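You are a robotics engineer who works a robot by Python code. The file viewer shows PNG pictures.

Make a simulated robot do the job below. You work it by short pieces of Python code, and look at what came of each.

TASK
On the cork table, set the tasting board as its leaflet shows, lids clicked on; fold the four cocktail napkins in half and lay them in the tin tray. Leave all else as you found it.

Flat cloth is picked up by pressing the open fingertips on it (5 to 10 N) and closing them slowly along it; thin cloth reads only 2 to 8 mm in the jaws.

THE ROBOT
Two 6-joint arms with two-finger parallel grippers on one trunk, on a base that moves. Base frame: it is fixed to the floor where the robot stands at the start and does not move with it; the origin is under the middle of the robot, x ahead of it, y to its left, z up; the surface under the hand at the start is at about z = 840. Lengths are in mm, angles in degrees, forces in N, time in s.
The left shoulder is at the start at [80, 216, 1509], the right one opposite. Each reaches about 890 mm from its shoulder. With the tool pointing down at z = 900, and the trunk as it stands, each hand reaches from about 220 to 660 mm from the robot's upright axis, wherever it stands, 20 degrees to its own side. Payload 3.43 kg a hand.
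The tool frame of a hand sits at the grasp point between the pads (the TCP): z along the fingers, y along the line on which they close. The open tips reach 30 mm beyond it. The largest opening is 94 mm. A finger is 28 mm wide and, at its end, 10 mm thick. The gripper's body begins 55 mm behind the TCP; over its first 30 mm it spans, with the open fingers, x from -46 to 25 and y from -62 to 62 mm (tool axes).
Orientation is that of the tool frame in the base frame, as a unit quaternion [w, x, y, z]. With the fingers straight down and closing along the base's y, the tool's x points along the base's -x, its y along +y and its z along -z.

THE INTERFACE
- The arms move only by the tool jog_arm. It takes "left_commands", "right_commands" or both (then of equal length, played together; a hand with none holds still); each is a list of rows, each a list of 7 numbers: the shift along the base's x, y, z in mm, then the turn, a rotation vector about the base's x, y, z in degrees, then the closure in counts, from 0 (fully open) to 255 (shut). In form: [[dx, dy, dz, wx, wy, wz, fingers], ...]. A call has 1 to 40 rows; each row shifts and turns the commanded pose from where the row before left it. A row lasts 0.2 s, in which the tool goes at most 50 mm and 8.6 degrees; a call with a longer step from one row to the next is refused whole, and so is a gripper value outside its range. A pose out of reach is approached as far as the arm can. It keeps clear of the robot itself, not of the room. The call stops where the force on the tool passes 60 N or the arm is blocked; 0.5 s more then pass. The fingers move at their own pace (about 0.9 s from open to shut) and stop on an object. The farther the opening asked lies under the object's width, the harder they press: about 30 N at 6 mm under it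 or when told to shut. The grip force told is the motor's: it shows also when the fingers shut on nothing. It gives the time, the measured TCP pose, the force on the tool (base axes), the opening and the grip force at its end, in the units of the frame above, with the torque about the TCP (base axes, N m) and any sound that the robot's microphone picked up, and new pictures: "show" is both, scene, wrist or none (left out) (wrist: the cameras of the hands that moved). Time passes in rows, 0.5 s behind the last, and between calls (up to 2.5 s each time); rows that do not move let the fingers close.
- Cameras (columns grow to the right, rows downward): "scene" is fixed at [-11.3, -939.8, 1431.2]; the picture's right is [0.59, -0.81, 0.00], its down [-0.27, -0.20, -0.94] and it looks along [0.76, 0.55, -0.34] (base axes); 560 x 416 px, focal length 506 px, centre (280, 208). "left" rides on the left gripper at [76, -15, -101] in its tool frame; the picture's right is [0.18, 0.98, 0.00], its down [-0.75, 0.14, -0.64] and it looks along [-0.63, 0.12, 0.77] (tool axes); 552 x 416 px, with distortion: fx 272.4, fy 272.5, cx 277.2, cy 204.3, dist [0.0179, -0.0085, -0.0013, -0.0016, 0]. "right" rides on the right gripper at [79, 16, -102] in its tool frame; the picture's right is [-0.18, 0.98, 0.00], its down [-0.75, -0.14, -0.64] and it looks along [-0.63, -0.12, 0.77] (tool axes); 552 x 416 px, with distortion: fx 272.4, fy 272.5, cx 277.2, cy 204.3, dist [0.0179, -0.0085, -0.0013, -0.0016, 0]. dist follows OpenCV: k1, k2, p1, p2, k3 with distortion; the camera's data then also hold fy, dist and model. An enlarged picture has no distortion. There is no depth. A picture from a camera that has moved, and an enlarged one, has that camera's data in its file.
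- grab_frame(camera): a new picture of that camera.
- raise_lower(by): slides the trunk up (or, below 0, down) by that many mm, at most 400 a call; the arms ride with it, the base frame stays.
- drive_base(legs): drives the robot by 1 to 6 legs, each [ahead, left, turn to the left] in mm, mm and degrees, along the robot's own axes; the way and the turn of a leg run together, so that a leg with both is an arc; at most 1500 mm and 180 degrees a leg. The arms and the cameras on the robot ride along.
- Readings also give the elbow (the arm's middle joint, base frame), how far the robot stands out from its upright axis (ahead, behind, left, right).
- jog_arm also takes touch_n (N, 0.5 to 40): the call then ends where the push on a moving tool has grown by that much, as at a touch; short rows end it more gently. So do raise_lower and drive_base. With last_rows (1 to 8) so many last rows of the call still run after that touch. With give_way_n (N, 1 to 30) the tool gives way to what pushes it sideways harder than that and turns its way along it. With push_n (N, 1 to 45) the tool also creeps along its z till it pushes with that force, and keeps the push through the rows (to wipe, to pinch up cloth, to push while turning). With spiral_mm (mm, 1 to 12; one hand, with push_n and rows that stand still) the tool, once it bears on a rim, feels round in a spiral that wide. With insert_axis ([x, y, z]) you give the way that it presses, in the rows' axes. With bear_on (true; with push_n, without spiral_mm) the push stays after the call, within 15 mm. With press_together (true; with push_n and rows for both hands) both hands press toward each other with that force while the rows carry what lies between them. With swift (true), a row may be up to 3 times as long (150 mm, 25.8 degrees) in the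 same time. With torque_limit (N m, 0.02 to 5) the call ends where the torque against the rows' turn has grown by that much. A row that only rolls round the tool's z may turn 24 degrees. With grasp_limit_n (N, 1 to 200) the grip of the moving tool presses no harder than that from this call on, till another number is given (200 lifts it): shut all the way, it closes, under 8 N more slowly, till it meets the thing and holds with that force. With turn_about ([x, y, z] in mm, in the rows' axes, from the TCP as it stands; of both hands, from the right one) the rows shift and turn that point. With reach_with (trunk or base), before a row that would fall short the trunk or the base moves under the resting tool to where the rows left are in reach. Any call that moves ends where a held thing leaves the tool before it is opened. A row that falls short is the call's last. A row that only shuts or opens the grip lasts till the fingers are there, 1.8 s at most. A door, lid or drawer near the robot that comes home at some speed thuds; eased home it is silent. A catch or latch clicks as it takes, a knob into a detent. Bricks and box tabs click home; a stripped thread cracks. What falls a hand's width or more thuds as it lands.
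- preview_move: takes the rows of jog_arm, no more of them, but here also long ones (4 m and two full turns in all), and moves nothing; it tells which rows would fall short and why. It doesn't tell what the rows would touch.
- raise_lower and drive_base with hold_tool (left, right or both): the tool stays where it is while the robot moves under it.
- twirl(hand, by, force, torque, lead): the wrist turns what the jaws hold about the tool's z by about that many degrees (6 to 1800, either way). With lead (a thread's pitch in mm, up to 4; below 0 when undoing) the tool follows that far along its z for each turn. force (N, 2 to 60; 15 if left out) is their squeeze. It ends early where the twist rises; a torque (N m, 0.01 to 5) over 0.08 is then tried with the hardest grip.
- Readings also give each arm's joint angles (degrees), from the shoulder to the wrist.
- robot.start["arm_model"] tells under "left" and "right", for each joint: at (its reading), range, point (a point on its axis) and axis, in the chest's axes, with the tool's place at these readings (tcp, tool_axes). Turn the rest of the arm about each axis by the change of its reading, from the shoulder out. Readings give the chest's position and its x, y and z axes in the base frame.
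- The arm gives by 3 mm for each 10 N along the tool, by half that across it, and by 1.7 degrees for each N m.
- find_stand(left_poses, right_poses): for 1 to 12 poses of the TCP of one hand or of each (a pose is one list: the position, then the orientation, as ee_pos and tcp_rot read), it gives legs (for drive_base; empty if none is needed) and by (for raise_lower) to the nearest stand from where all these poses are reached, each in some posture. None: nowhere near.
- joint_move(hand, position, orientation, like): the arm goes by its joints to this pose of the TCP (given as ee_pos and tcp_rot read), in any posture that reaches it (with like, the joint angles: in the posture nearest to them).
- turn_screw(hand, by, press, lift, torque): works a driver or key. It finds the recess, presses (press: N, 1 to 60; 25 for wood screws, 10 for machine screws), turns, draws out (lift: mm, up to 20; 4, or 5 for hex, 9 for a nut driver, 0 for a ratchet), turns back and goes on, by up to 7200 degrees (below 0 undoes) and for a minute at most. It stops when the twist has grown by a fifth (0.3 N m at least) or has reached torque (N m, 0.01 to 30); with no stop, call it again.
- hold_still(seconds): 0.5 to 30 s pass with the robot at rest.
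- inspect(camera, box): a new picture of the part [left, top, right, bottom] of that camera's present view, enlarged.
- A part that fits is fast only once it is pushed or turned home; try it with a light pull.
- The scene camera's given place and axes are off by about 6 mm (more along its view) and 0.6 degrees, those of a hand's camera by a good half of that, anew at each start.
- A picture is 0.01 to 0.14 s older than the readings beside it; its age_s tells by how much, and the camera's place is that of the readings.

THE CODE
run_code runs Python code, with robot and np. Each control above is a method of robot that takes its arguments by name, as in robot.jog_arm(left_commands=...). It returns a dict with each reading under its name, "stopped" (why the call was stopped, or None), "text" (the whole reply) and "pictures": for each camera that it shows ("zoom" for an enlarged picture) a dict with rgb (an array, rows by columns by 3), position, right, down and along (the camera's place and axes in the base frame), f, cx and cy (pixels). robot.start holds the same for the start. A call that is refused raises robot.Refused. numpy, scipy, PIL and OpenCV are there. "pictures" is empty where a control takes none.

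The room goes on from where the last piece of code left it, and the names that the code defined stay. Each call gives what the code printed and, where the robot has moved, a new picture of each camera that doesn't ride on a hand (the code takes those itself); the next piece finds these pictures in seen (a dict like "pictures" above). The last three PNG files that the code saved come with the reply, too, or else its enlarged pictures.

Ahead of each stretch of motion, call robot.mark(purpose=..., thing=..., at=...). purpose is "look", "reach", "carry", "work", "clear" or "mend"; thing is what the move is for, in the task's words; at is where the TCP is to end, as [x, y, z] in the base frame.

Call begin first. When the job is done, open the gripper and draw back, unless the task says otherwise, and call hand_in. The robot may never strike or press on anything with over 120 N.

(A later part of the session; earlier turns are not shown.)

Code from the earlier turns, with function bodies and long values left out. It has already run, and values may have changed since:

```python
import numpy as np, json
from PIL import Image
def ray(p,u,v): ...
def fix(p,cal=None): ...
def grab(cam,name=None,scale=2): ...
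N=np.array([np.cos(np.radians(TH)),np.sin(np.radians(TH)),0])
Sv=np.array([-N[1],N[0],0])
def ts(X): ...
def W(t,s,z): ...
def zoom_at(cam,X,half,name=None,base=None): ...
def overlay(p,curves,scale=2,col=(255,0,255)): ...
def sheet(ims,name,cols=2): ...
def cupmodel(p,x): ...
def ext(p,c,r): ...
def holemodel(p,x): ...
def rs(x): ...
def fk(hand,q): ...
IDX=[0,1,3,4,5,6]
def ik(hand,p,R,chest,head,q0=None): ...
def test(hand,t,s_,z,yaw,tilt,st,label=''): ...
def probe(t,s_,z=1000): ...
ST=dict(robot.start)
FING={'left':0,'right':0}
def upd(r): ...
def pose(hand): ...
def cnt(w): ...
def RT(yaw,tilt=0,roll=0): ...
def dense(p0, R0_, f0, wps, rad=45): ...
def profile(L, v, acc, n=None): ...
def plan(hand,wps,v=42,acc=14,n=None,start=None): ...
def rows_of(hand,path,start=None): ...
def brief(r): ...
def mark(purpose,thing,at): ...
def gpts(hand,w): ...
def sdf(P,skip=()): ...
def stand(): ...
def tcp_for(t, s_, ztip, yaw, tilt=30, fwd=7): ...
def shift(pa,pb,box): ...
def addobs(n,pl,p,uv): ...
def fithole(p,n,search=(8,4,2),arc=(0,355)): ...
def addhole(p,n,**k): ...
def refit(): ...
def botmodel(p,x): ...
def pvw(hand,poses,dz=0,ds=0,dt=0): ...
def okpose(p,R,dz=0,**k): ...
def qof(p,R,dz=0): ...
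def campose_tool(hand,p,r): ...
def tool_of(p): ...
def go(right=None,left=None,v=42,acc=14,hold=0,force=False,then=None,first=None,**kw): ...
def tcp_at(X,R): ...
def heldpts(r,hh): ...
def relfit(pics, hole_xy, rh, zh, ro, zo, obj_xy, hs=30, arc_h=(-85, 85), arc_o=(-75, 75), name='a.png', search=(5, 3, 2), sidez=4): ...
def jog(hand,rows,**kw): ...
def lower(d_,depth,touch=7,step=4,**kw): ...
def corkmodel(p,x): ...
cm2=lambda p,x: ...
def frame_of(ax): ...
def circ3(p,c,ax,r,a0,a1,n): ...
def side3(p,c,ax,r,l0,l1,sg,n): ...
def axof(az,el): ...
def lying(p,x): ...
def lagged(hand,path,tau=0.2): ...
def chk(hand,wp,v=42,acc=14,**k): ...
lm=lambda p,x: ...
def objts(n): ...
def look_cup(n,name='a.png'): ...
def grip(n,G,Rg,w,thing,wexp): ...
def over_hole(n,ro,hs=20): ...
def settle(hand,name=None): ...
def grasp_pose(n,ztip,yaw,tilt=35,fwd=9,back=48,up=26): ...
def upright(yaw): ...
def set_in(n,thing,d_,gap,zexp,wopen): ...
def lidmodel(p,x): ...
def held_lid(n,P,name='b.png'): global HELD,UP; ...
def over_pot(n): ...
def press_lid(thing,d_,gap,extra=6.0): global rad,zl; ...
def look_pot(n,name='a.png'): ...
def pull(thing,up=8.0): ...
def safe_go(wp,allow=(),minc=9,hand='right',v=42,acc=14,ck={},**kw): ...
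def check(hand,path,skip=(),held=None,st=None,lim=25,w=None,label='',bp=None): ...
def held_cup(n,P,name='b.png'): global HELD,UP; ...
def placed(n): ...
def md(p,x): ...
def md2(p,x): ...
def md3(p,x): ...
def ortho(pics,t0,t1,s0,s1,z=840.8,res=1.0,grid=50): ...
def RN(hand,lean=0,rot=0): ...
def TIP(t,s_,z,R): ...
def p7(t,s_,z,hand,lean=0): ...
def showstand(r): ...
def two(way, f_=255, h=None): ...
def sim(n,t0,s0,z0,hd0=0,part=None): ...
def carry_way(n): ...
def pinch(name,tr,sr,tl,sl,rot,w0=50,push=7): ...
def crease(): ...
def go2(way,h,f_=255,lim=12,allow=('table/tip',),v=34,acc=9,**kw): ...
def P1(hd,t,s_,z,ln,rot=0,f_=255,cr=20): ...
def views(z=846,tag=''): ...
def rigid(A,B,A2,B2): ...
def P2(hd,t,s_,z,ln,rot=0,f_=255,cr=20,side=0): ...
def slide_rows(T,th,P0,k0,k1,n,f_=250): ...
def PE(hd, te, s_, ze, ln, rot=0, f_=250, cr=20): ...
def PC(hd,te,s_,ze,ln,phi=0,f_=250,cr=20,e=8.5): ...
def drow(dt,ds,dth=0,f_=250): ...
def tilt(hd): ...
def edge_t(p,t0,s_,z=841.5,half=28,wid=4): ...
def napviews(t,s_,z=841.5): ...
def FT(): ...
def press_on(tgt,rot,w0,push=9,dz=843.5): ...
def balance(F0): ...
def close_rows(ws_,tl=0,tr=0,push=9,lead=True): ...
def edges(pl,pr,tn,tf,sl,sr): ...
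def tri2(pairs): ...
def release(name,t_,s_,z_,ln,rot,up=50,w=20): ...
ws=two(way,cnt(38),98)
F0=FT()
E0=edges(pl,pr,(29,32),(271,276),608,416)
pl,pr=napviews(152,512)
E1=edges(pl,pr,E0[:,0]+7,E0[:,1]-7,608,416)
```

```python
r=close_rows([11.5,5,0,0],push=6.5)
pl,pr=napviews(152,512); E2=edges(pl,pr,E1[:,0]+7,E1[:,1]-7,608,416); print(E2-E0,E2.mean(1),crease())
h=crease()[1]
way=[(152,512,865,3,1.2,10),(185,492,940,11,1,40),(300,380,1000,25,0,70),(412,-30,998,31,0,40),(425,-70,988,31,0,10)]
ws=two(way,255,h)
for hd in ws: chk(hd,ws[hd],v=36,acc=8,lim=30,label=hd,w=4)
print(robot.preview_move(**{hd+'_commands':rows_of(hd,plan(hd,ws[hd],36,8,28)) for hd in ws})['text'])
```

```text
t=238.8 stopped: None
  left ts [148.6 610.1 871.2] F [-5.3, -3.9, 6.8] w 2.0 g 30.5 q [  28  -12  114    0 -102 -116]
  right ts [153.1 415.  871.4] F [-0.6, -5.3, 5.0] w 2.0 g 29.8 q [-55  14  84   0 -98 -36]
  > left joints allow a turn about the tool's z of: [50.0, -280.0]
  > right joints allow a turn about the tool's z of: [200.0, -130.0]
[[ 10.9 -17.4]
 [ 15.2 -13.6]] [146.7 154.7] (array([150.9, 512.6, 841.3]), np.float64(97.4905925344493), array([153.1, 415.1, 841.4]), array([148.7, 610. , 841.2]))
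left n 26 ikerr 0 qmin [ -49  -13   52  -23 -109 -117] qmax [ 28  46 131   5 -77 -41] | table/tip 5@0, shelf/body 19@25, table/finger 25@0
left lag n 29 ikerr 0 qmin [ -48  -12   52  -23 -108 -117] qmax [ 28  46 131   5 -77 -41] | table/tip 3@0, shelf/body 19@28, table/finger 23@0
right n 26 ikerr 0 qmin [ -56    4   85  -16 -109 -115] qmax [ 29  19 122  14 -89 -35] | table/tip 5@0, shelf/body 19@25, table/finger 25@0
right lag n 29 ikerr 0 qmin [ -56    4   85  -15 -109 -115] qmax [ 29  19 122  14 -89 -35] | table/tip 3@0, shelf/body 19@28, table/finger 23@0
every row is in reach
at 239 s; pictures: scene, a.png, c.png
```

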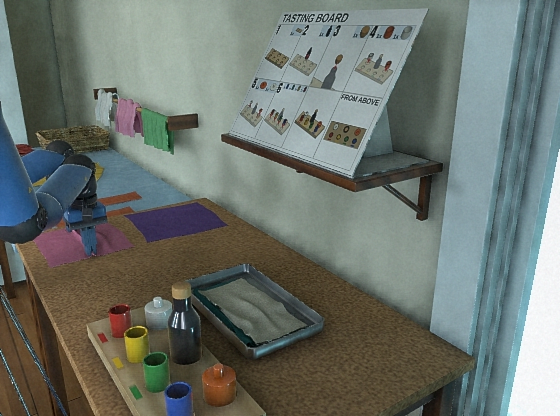

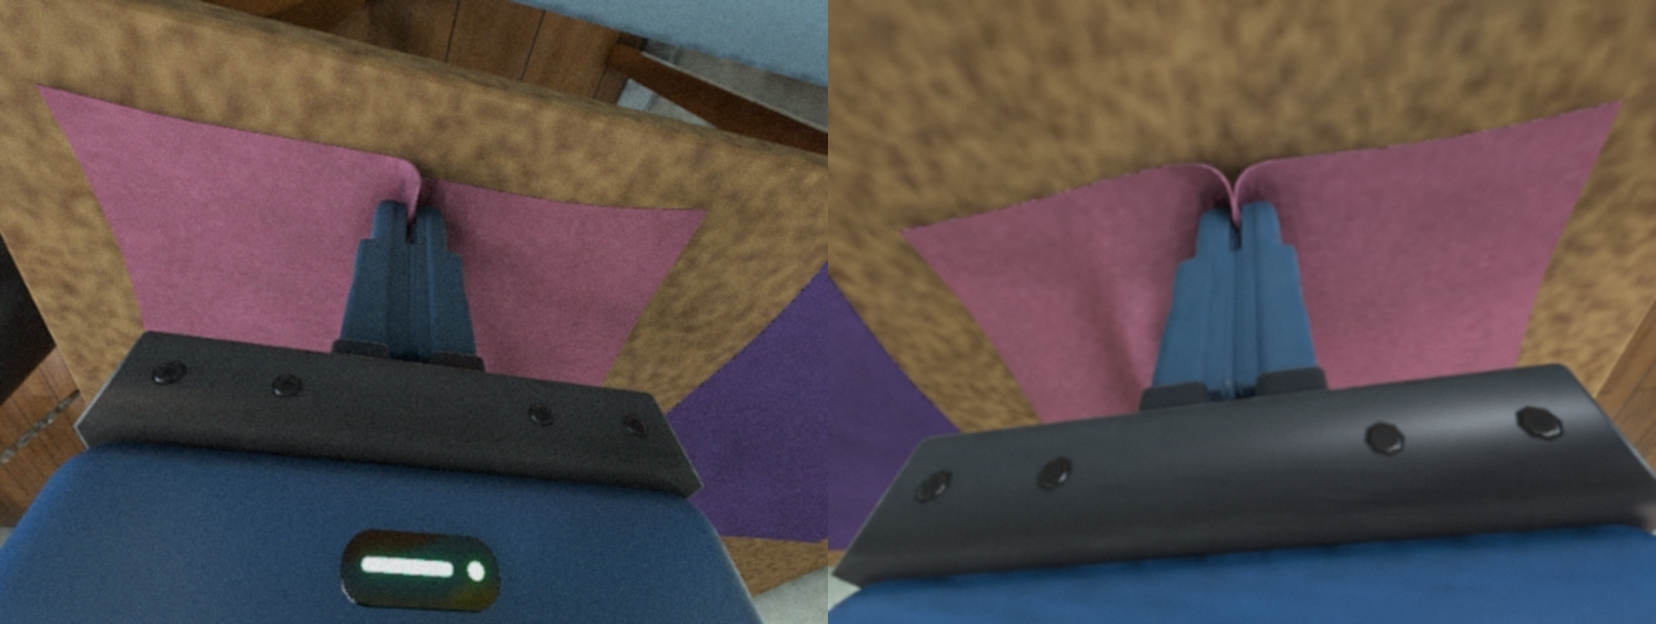

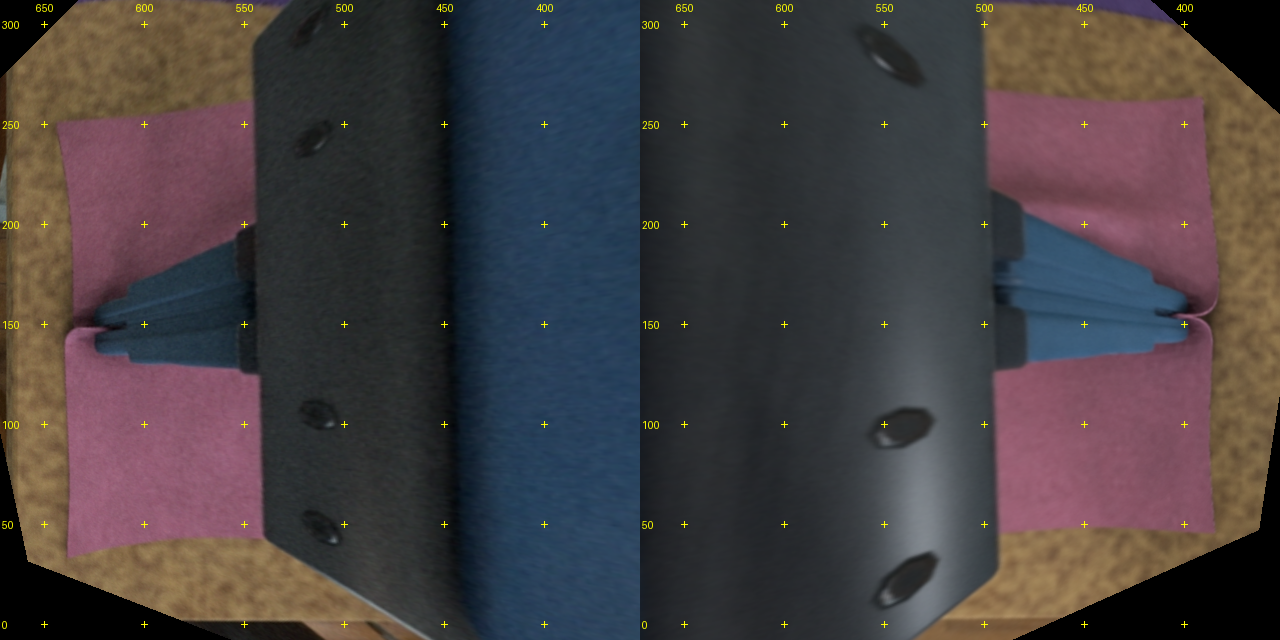

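```python
FING['left']=FING['right']=255
mark('carry','pink napkin',ws['right'][-1][0])
r=go2(way,h,v=36,acc=8,hold=2)
pl=grab('left'); pr=grab('right')
sheet([Image.fromarray(p['rgb']).resize((828,624),Image.LANCZOS) for p in (pl,pr)],'a.png')
z=zoom_at('scene',W(400,-71,910),65,'b.png')
```

```text
left n 26 ikerr 0 qmin [ -49  -13   52  -23 -109 -117] qmax [ 28  46 131   5 -77 -41] | table/tip 5@0, shelf/body 19@25
right n 26 ikerr 0 qmin [ -56    4   85  -16 -109 -115] qmax [ 29  19 122  14 -89 -35] | table/tip 5@0, shelf/body 19@25
t=244.7 stopped: None
  left ts [ 410.1   28.  1010.4] F [-4.4, -4.7, -0.9] w 2.0 g 30.1 q [-48  46  52 -23 -77 -41]
  right ts [ 410.3 -167.7 1009.8] F [0.0, -2.0, -0.1] w 2.0 g 29.9 q [  28   19   97   14  -89 -115]
  > left joints allow a turn about the tool's z of: [130.0, -210.0]
  > right joints allow a turn about the tool's z of: [280.0, -50.0]
crease (array([425.5, -69.9, 984.3]), np.float64(97.95067739447754), array([ 425.6, -167.9,  984. ]), array([425.5,  28. , 984.6]))
at 245 s; pictures: scene, a.png, b.png
```

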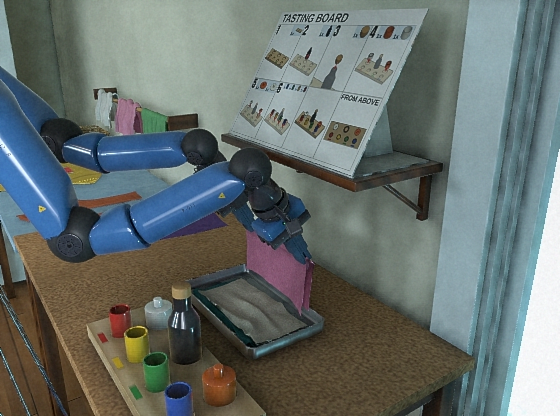

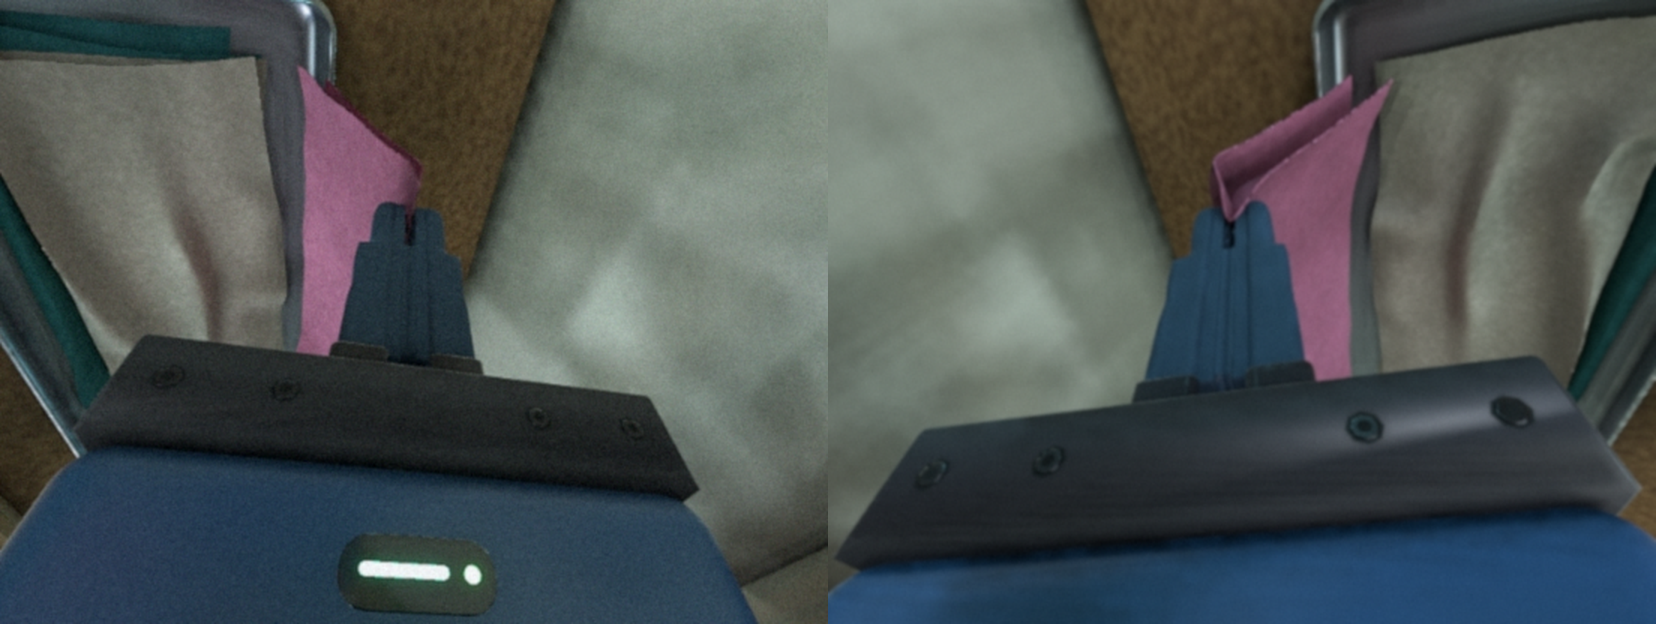

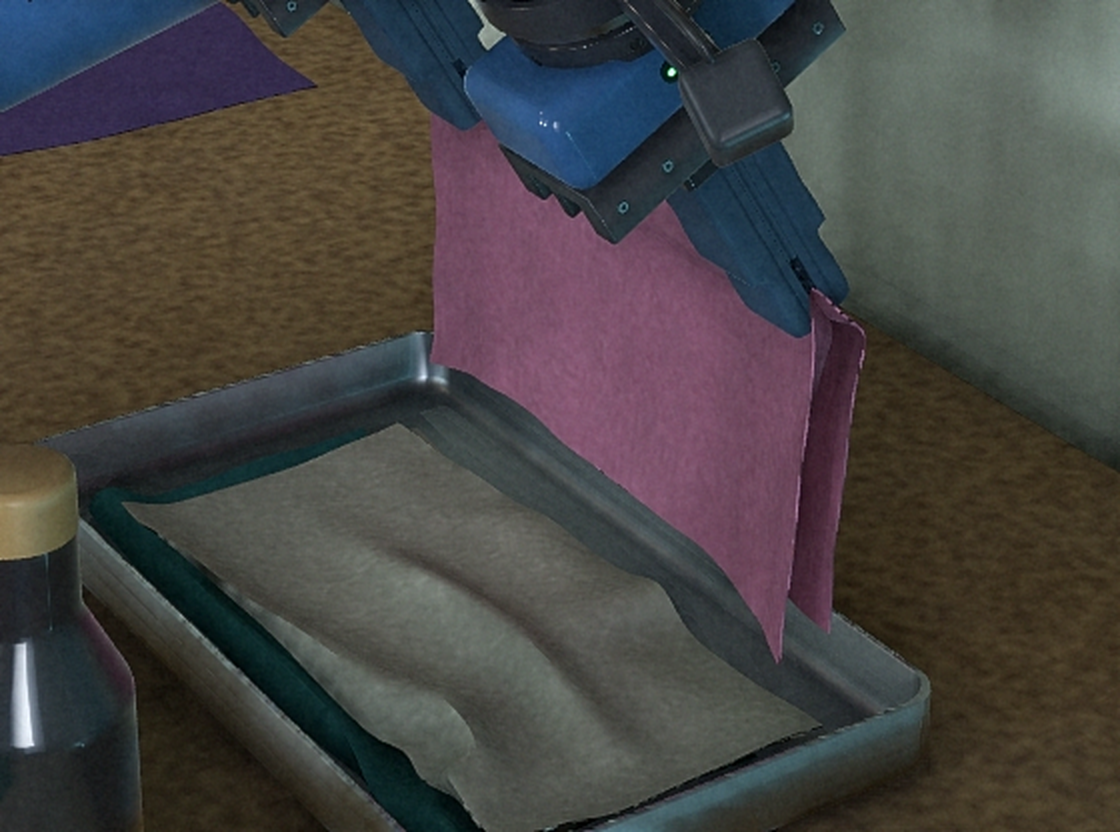

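```python
k=z['rgb'].shape[1]/1120
for nm,a,b in (('nearR',(z,780*k,662*k),(pr,(1393-828)/1.5,79/1.5)),('farR',(z,830*k,632*k),(pr,(1352-828)/1.5,74/1.5)),('nearL',(z,431*k,364*k),(pl,298/1.5,65/1.5)),
   ('creamL',(z,402*k,424*k),(pl,256/1.5,57/1.5)),('creamR',(z,822*k,724*k),(pr,(1375-828)/1.5,62/1.5)),('bump',(z,655*k,578*k),(pr,(1369-828)/1.5,262/1.5)),('crease bump',(z,455*k,705*k),(pr,(1600-828)/1.5,175/1.5))):
    print(nm,tri2([a,b]))
```

```text
nearR (array([ 403.4, -192. ,  876.2]), 0.3)
farR (array([ 419. , -197. ,  884.2]), 0.1)
nearL (array([425. ,  57.6, 867.3]), 1.0)
creamL (array([410.2,  55.1, 847.4]), 1.5)
creamR (array([ 419.4, -193.7,  848.8]), 0.2)
bump (array([426.5, -77.1, 844.7]), 15.5)
crease bump (array([ 316.5, -144.5,  865.1]), 4.9)
at 245 s; pictures: none, as the robot has not moved
```

```python
lay=[(429,-70,961,31,3,10),(403,-70,937,28,2,20),(360,-70,904,22,0.8,20),(314,-70,870,15,-0.5)]
mark('carry','pink napkin',two(lay,255,h)['right'][-1][0])
r=go2(lay,h,v=18,acc=6)
pl,pr=views(z=852); z=zoom_at('scene',W(350,-71,860),60,'b.png')
```

```text
left n 13 ikerr 0 qmin [-52  39  47 -24 -78 -40] qmax [-49  46  51 -12 -73 -36] | shelf/body 20@0
right n 13 ikerr 0 qmin [  28    9   93    8  -91 -120] qmax [  32   19   96   14  -84 -115] | shelf/body 19@0
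t=248.1 stopped: None
  left ts [306.8  26.9 899.1] F [-3.6, -3.9, -2.0] w 2.0 g 30.1 q [-52  39  47 -12 -78 -37]
  right ts [ 305.4 -167.9  898.5] F [-0.4, -4.4, 0.2] w 2.0 g 30.4 q [  32    9   95    8  -91 -120]
  > left joints allow a turn about the tool's z of: [130.0, -200.0]
  > right joints allow a turn about the tool's z of: [290.0, -50.0]
crease (array([313.9, -70.6, 869.8]), np.float64(97.4668127431756), array([ 313.2, -168. ,  869.5]), array([314.6,  26.9, 870.1]))
at 248 s; pictures: scene, a.png, c.png, b.png
```

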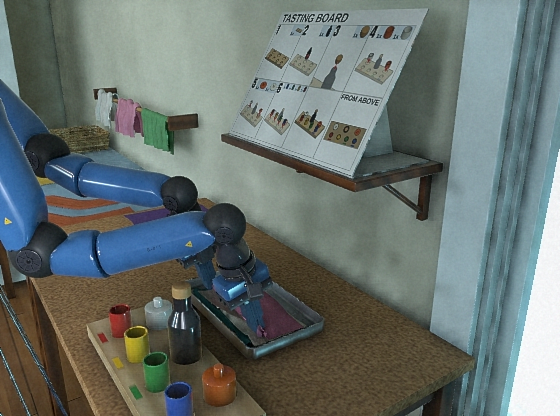

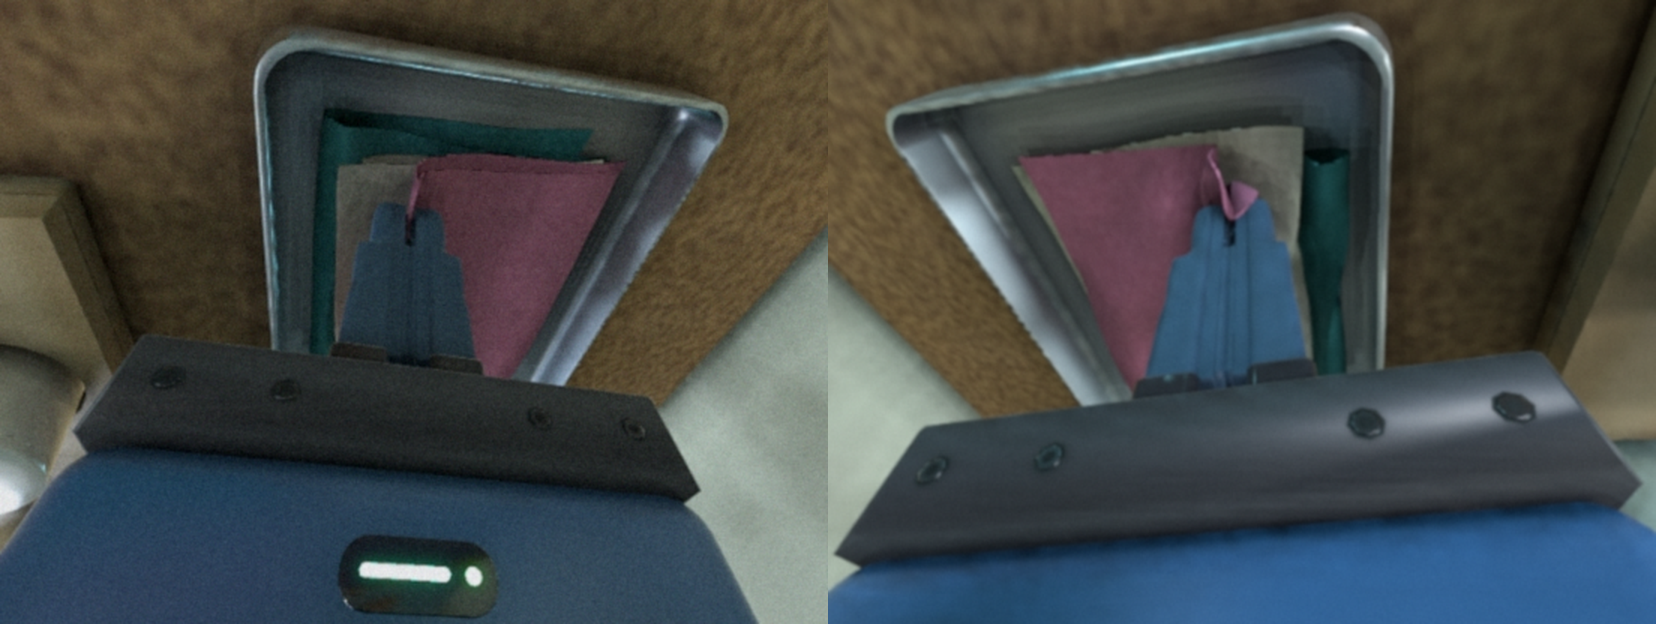

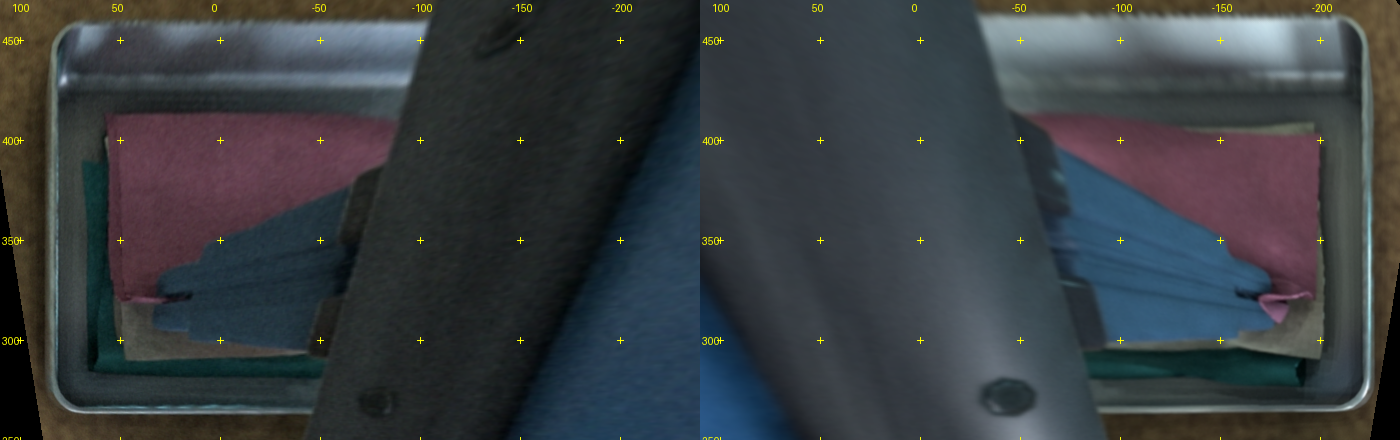

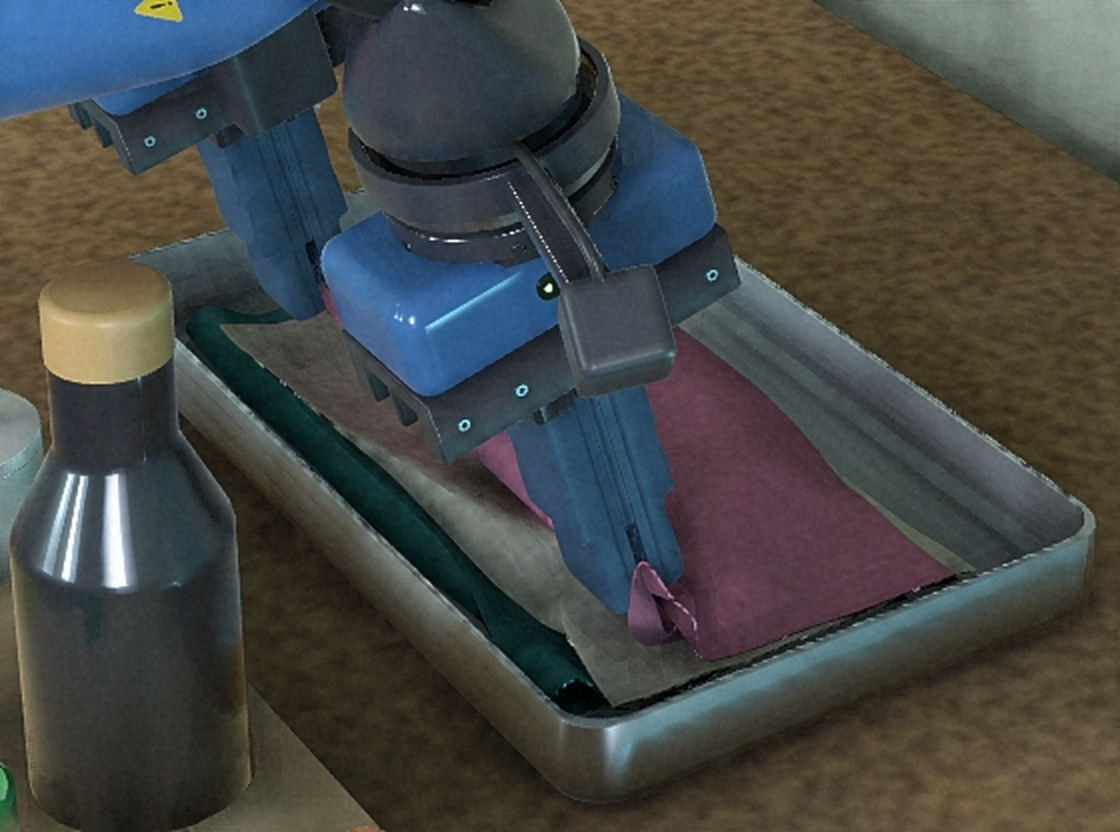

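```python
r=release('pink',308,-70,867,15,-1.3)
pl,pr=views(z=852); z=zoom_at('scene',W(350,-71,860),60,'b.png')
zl=zoom_at('left',W(395,50,850),45); zr=zoom_at('right',W(390,-190,850),45)
sheet([Image.fromarray(p['rgb']).resize((828,624),Image.LANCZOS) for p in (zl,zr)],'a.png')
```

```text
left n 3 ikerr 0 qmin [-53  39  47 -12 -78 -37] qmax [-53  39  48 -12 -78 -37] | 
right n 3 ikerr 0 qmin [  32    8   95    8  -91 -120] qmax [  33    9   96    8  -91 -120] | trayN/finger 19@2
t=249.4 stopped: None
  left ts [302.5  27.7 895.4] F [-3.1, -3.3, -1.5] w 20.1 g 0.1 q [-53  38  48 -12 -78 -37]
  right ts [ 297.7 -167.3  896.1] F [1.2, -5.5, 0.5] w 20.1 g 0.1 q [  33    8   96    8  -91 -120]
  > left joints allow a turn about the tool's z of: [130.0, -210.0]
  > right joints allow a turn about the tool's z of: [290.0, -50.0]
crease (array([307.8, -69.7, 866.8]), np.float64(97.3231254038244), array([ 305.5, -167. ,  867.1]), array([310.2,  27.6, 866.4]))
left n 5 ikerr 0 qmin [-53  33  49 -13 -89 -38] qmax [-53  38  66 -12 -79 -37] | trayN/finger 17@0, trayN/tip 19@0
right n 5 ikerr 0 qmin [  32    7   97    8  -98 -120] qmax [  33    8  106    9  -92 -119] | trayN/tip 15@0, trayN/finger 16@0
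t=251.0 stopped: None
  left ts [295.1  42.5 945.9] F [-3.0, -3.4, -0.4] w 20.1 g 0.1 q [-53  34  66 -14 -89 -38]
  right ts [ 295.3 -152.9  945.5] F [0.2, -4.9, -1.2] w 20.1 g 0.0 q [  32    7  106    9  -98 -119]
  > left joints allow a turn about the tool's z of: [130.0, -210.0]
  > right joints allow a turn about the tool's z of: [290.0, -50.0]
crease (array([304. , -55.2, 917. ]), np.float64(97.86357353509202), array([ 304.2, -153. ,  916.8]), array([303.8,  42.7, 917.2]))
at 251 s; pictures: scene, c.png, b.png, a.png
```

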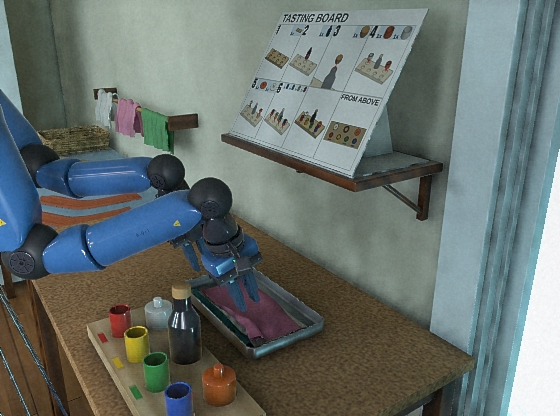

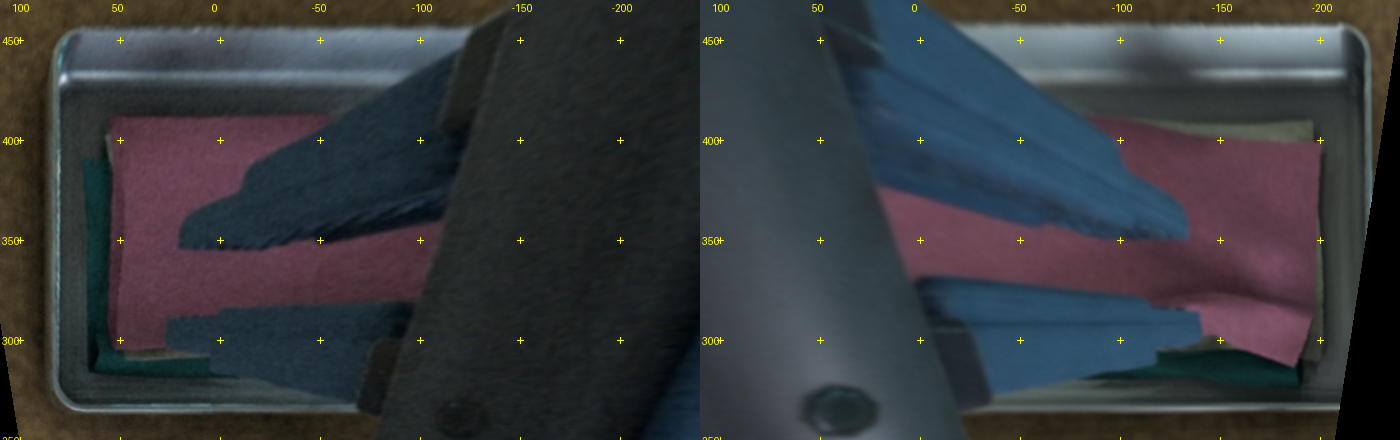

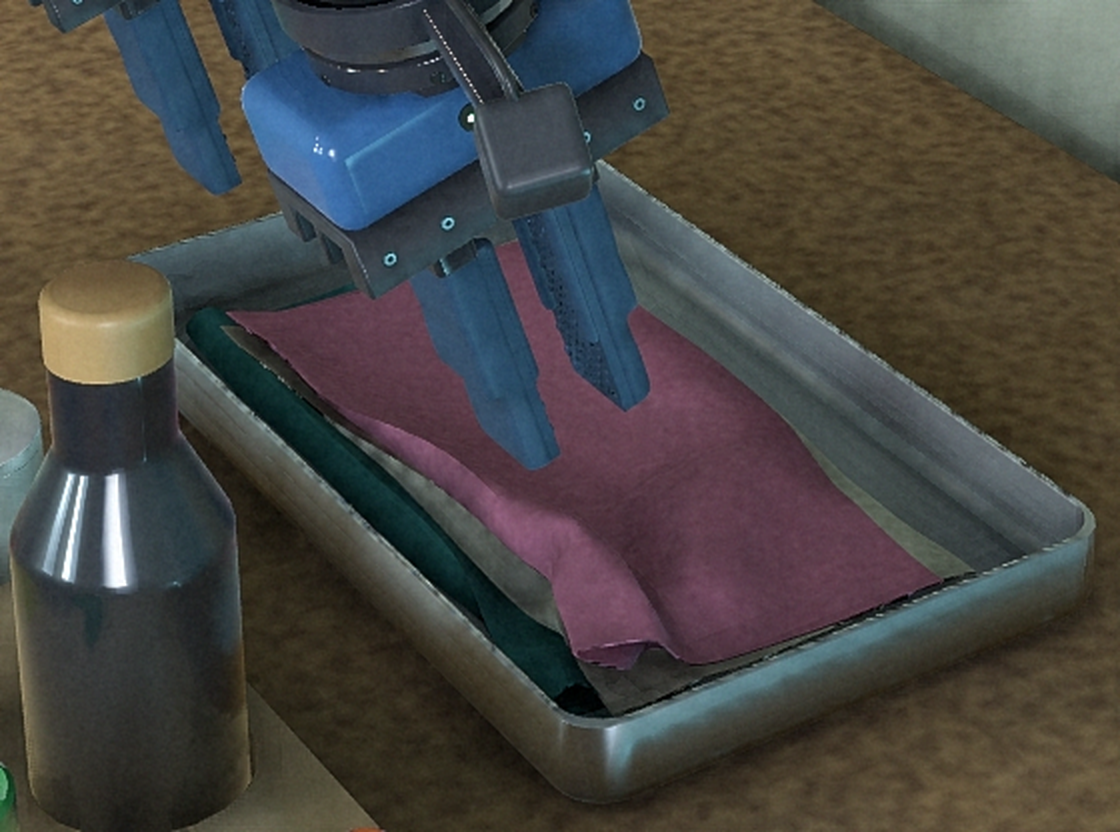

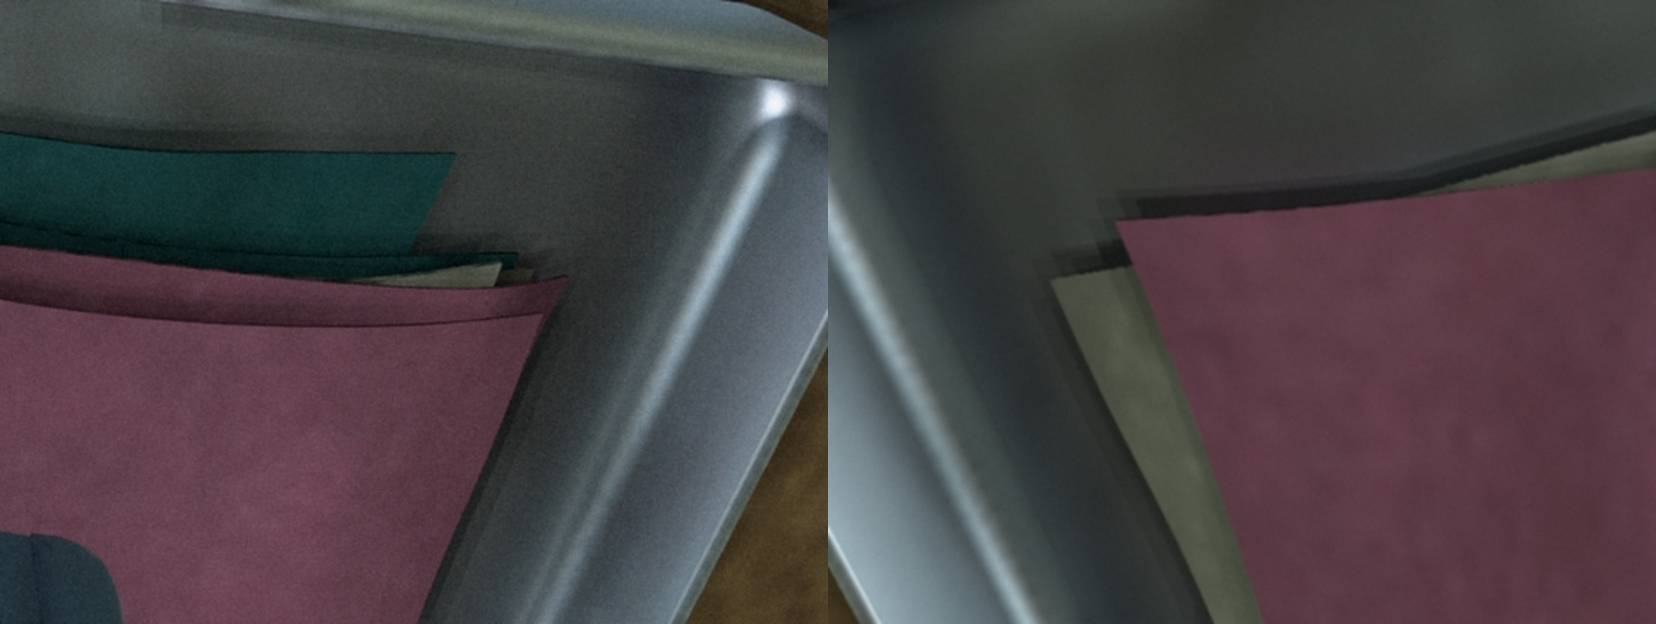

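```python
z=zoom_at('scene',W(385,-195,852),12,'b.png')
z2=zoom_at('scene',W(320,-190,858),14,'c.png')
ch,hd_=stand(); print(ts(ch),ST['trunk travel left (down, up)'])
for dz in (0,-60,-90,-120,-150):
  for sd in (0,):
    out=[]
    for hd,(t_,s_) in (('left',(442,610)),('right',(431,414))):
        p,R,_,_=P2(hd,t_,s_,841,0,-3.2,0,20,0)
        q,er,pts=ik(hd,p,R,ch+[0,0,dz],hd_,[-20,10,0,90,0,-90,-60]); out.append((hd,round(er),q[IDX].round()))
    print(dz,out)
```

```text
[-177.3  263.2 1408.7] [-740.0, 100.0]
0 [('left', 0, array([  13.,   36.,   50.,   -0.,  -86., -107.])), ('right', 29, array([-34.,  56.,  12.,   0., -63., -52.]))]
-60 [('left', 0, array([  13.,   35.,   63.,   -0.,  -97., -107.])), ('right', 10, array([-34.,  61.,  12.,   0., -71., -52.]))]
-90 [('left', 0, array([  13.,   35.,   67.,   -0., -102., -107.])), ('right', 2, array([-34.,  63.,  12.,   0., -76., -52.]))]
-120 [('left', 0, array([  13.,   36.,   71.,   -0., -107., -107.])), ('right', 0, array([-34.,  58.,  30.,   0., -88., -52.]))]
-150 [('left', 0, array([  13.,   37.,   75.,   -0., -112., -107.])), ('right', 0, array([-34.,  56.,  38.,   0., -94., -52.]))]
at 251 s; pictures: b.png, c.png
```

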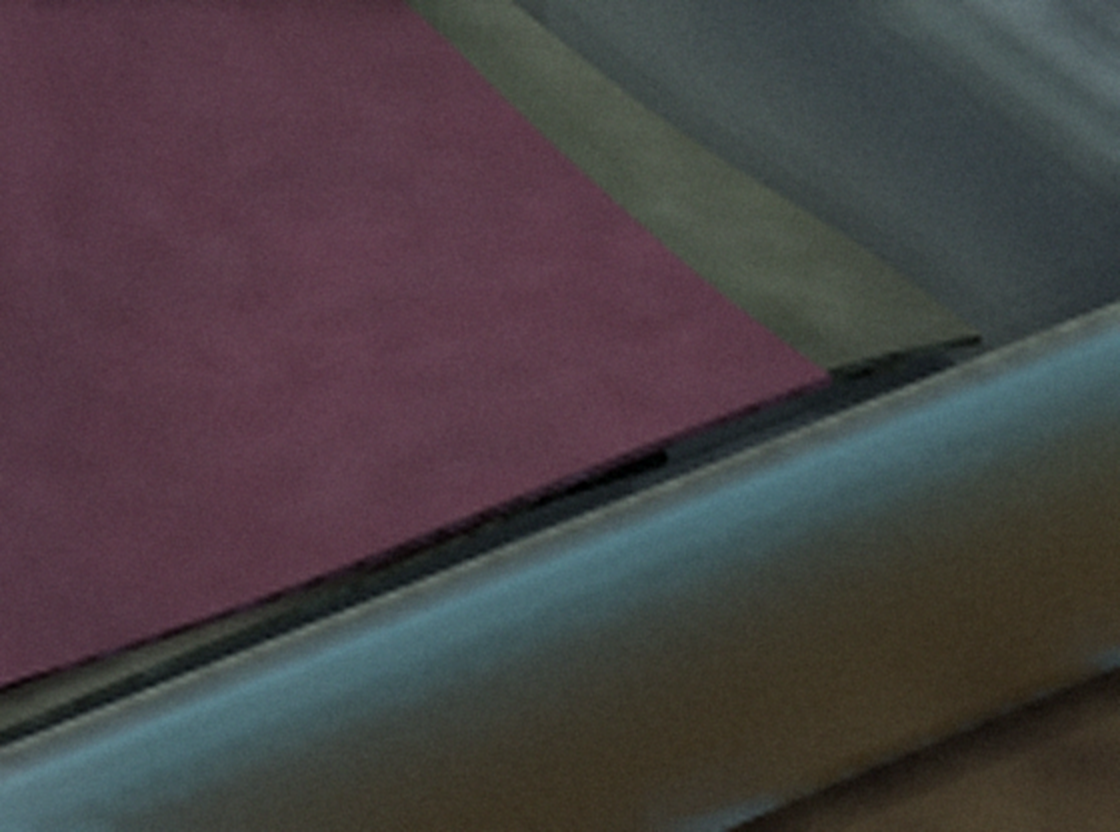

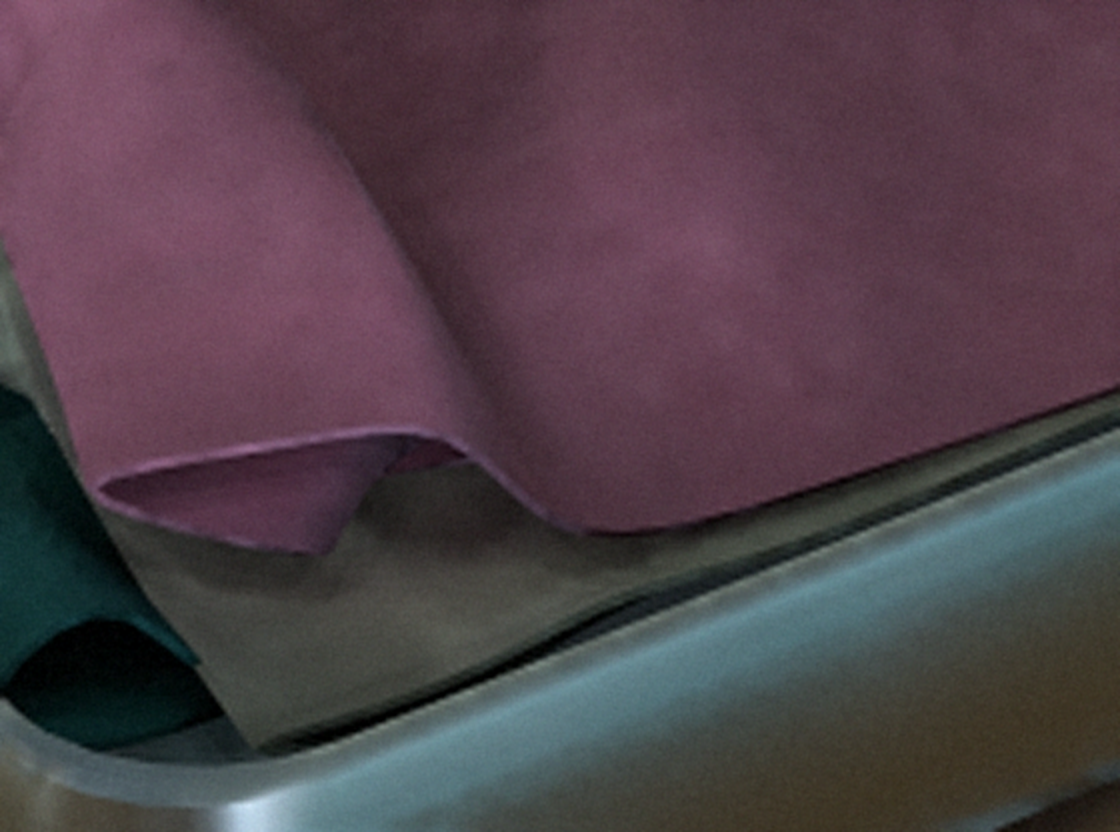

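```python
ps=grab('scene'); pf=fix(ps)
for nm,(u,v) in (('rail bracket at wall',(197,115)),('bracket low',(197,128)),('far bracket',(118,95))):
    o,d=ray(pf,u,v); o_=ts(o); d_=np.array([d@N,d@Sv,d[2]]); print(nm,(o_+d_*(632-o_[0])/d_[0]).round())
DZ=130
way=[(312,0,945,16,0,40),(345,250,972,10,-1,90),(436.5,512,846.5+DZ,0,-3.2)]
ws=two(way,cnt(38),98)
for hd in ws: chk(hd,ws[hd],v=44,acc=10,lim=40,label=hd)
print(robot.preview_move(**{hd+'_commands':rows_of(hd,plan(hd,ws[hd],44,10,20)) for hd in ws})['text'])
# the same arm posture with the trunk down
for hd in ws:
    p,R,f_,_=ws[hd][-1]; check(hd,[(p-[0,0,DZ+5],R,f_)],st=(ch-[0,0,DZ],hd_),lim=120,label=hd+' low')
print(ST['stands out'])
```

```text
rail bracket at wall [ 632.  732. 1120.]
bracket low [ 632.  738. 1073.]
far bracket [ 632. 1614. 1088.]
left n 18 ikerr 0 qmin [ -53   16   67  -13 -113 -107] qmax [ 13  36 104   0 -90 -39] | 
left lag n 21 ikerr 0 qmin [ -53   17   66  -13 -113 -107] qmax [ 13  36 104   0 -89 -39] | 
right n 18 ikerr 0 qmin [ -34    6   35   -3 -112 -118] qmax [ 31  57 115   9 -91 -52] | bottle/body 29@0, shelf/body 31@9
right lag n 21 ikerr 0 qmin [ -34    6   35   -3 -112 -119] qmax [ 31  57 114   9 -91 -52] | shelf/body 28@10, bottle/body 29@0
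every row is in reach
left low n 1 ikerr 0 qmin [  13   36   73    0 -109 -107] qmax [  13   36   73    0 -109 -107] | table/tip 2@0, table/finger 22@0, table/body 86@0, table/upper 110@0, table/forearm 112@0, table/cam 117@0
right low n 1 ikerr 0 qmin [-34  57  33   0 -90 -52] qmax [-34  57  33   0 -90 -52] | table/tip 2@0, table/finger 22@0, table/body 86@0, table/cam 116@0
[500.0, 390.0, 380.0, 520.0]
at 251 s; pictures: scene
```

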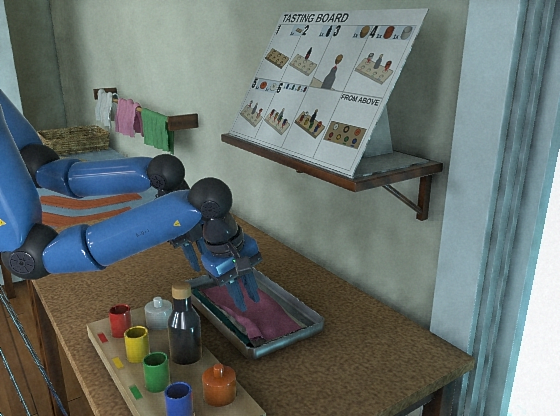

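```python
mark('reach','purple napkin',ws['right'][-1][0])
r=go(right=ws['right'],left=ws['left'],v=44,acc=10); print(crease())
pl,pr=napviews(436,512); print(tilt('left'),tilt('right'))
for nm,p,ss in (('L',pl,(628,610,595)),('R',pr,(402,414,430))):
    for s_ in ss: print(nm,s_,edge_t(p,312,s_,half=22),edge_t(p,562,s_,half=22))
z=zoom_at('scene',W(350,-71,860),60,'b.png')
```

```text
t=255.1 stopped: None
  left ts [ 442.2  609.8 1006.5] F [-3.3, -3.1, -0.8] w 38.1 g 0.1 q [  13   36   74    0 -110 -107]
  right ts [ 430.6  414.9 1006.9] F [-1.3, -8.2, -0.6] w 38.1 g 0.1 q [-34  57  35   0 -92 -52]
  > left joints allow a turn about the tool's z of: [60.0, -270.0]
  > right joints allow a turn about the tool's z of: [220.0, -120.0]
(array([436.4, 512.3, 976.7]), np.float64(97.64879037384935), array([430.6, 414.9, 976.9]), array([442.3, 609.8, 976.5]))
(0.1, -0.06) (-0.06, -0.1)
L 628 (318.6, 0.52) (564.1, 0.48)
L 610 (320.4, 0.53) (563.6, 0.4)
L 595 (320.9, 0.47) (563.6, 0.4)
R 402 (305.6, 0.41) (554.1, 0.45)
R 414 (307.4, 0.43) (554.4, 0.42)
R 430 (310.6, 0.42) (555.6, 0.39)
at 255 s; pictures: scene, a.png, c.png, b.png
```

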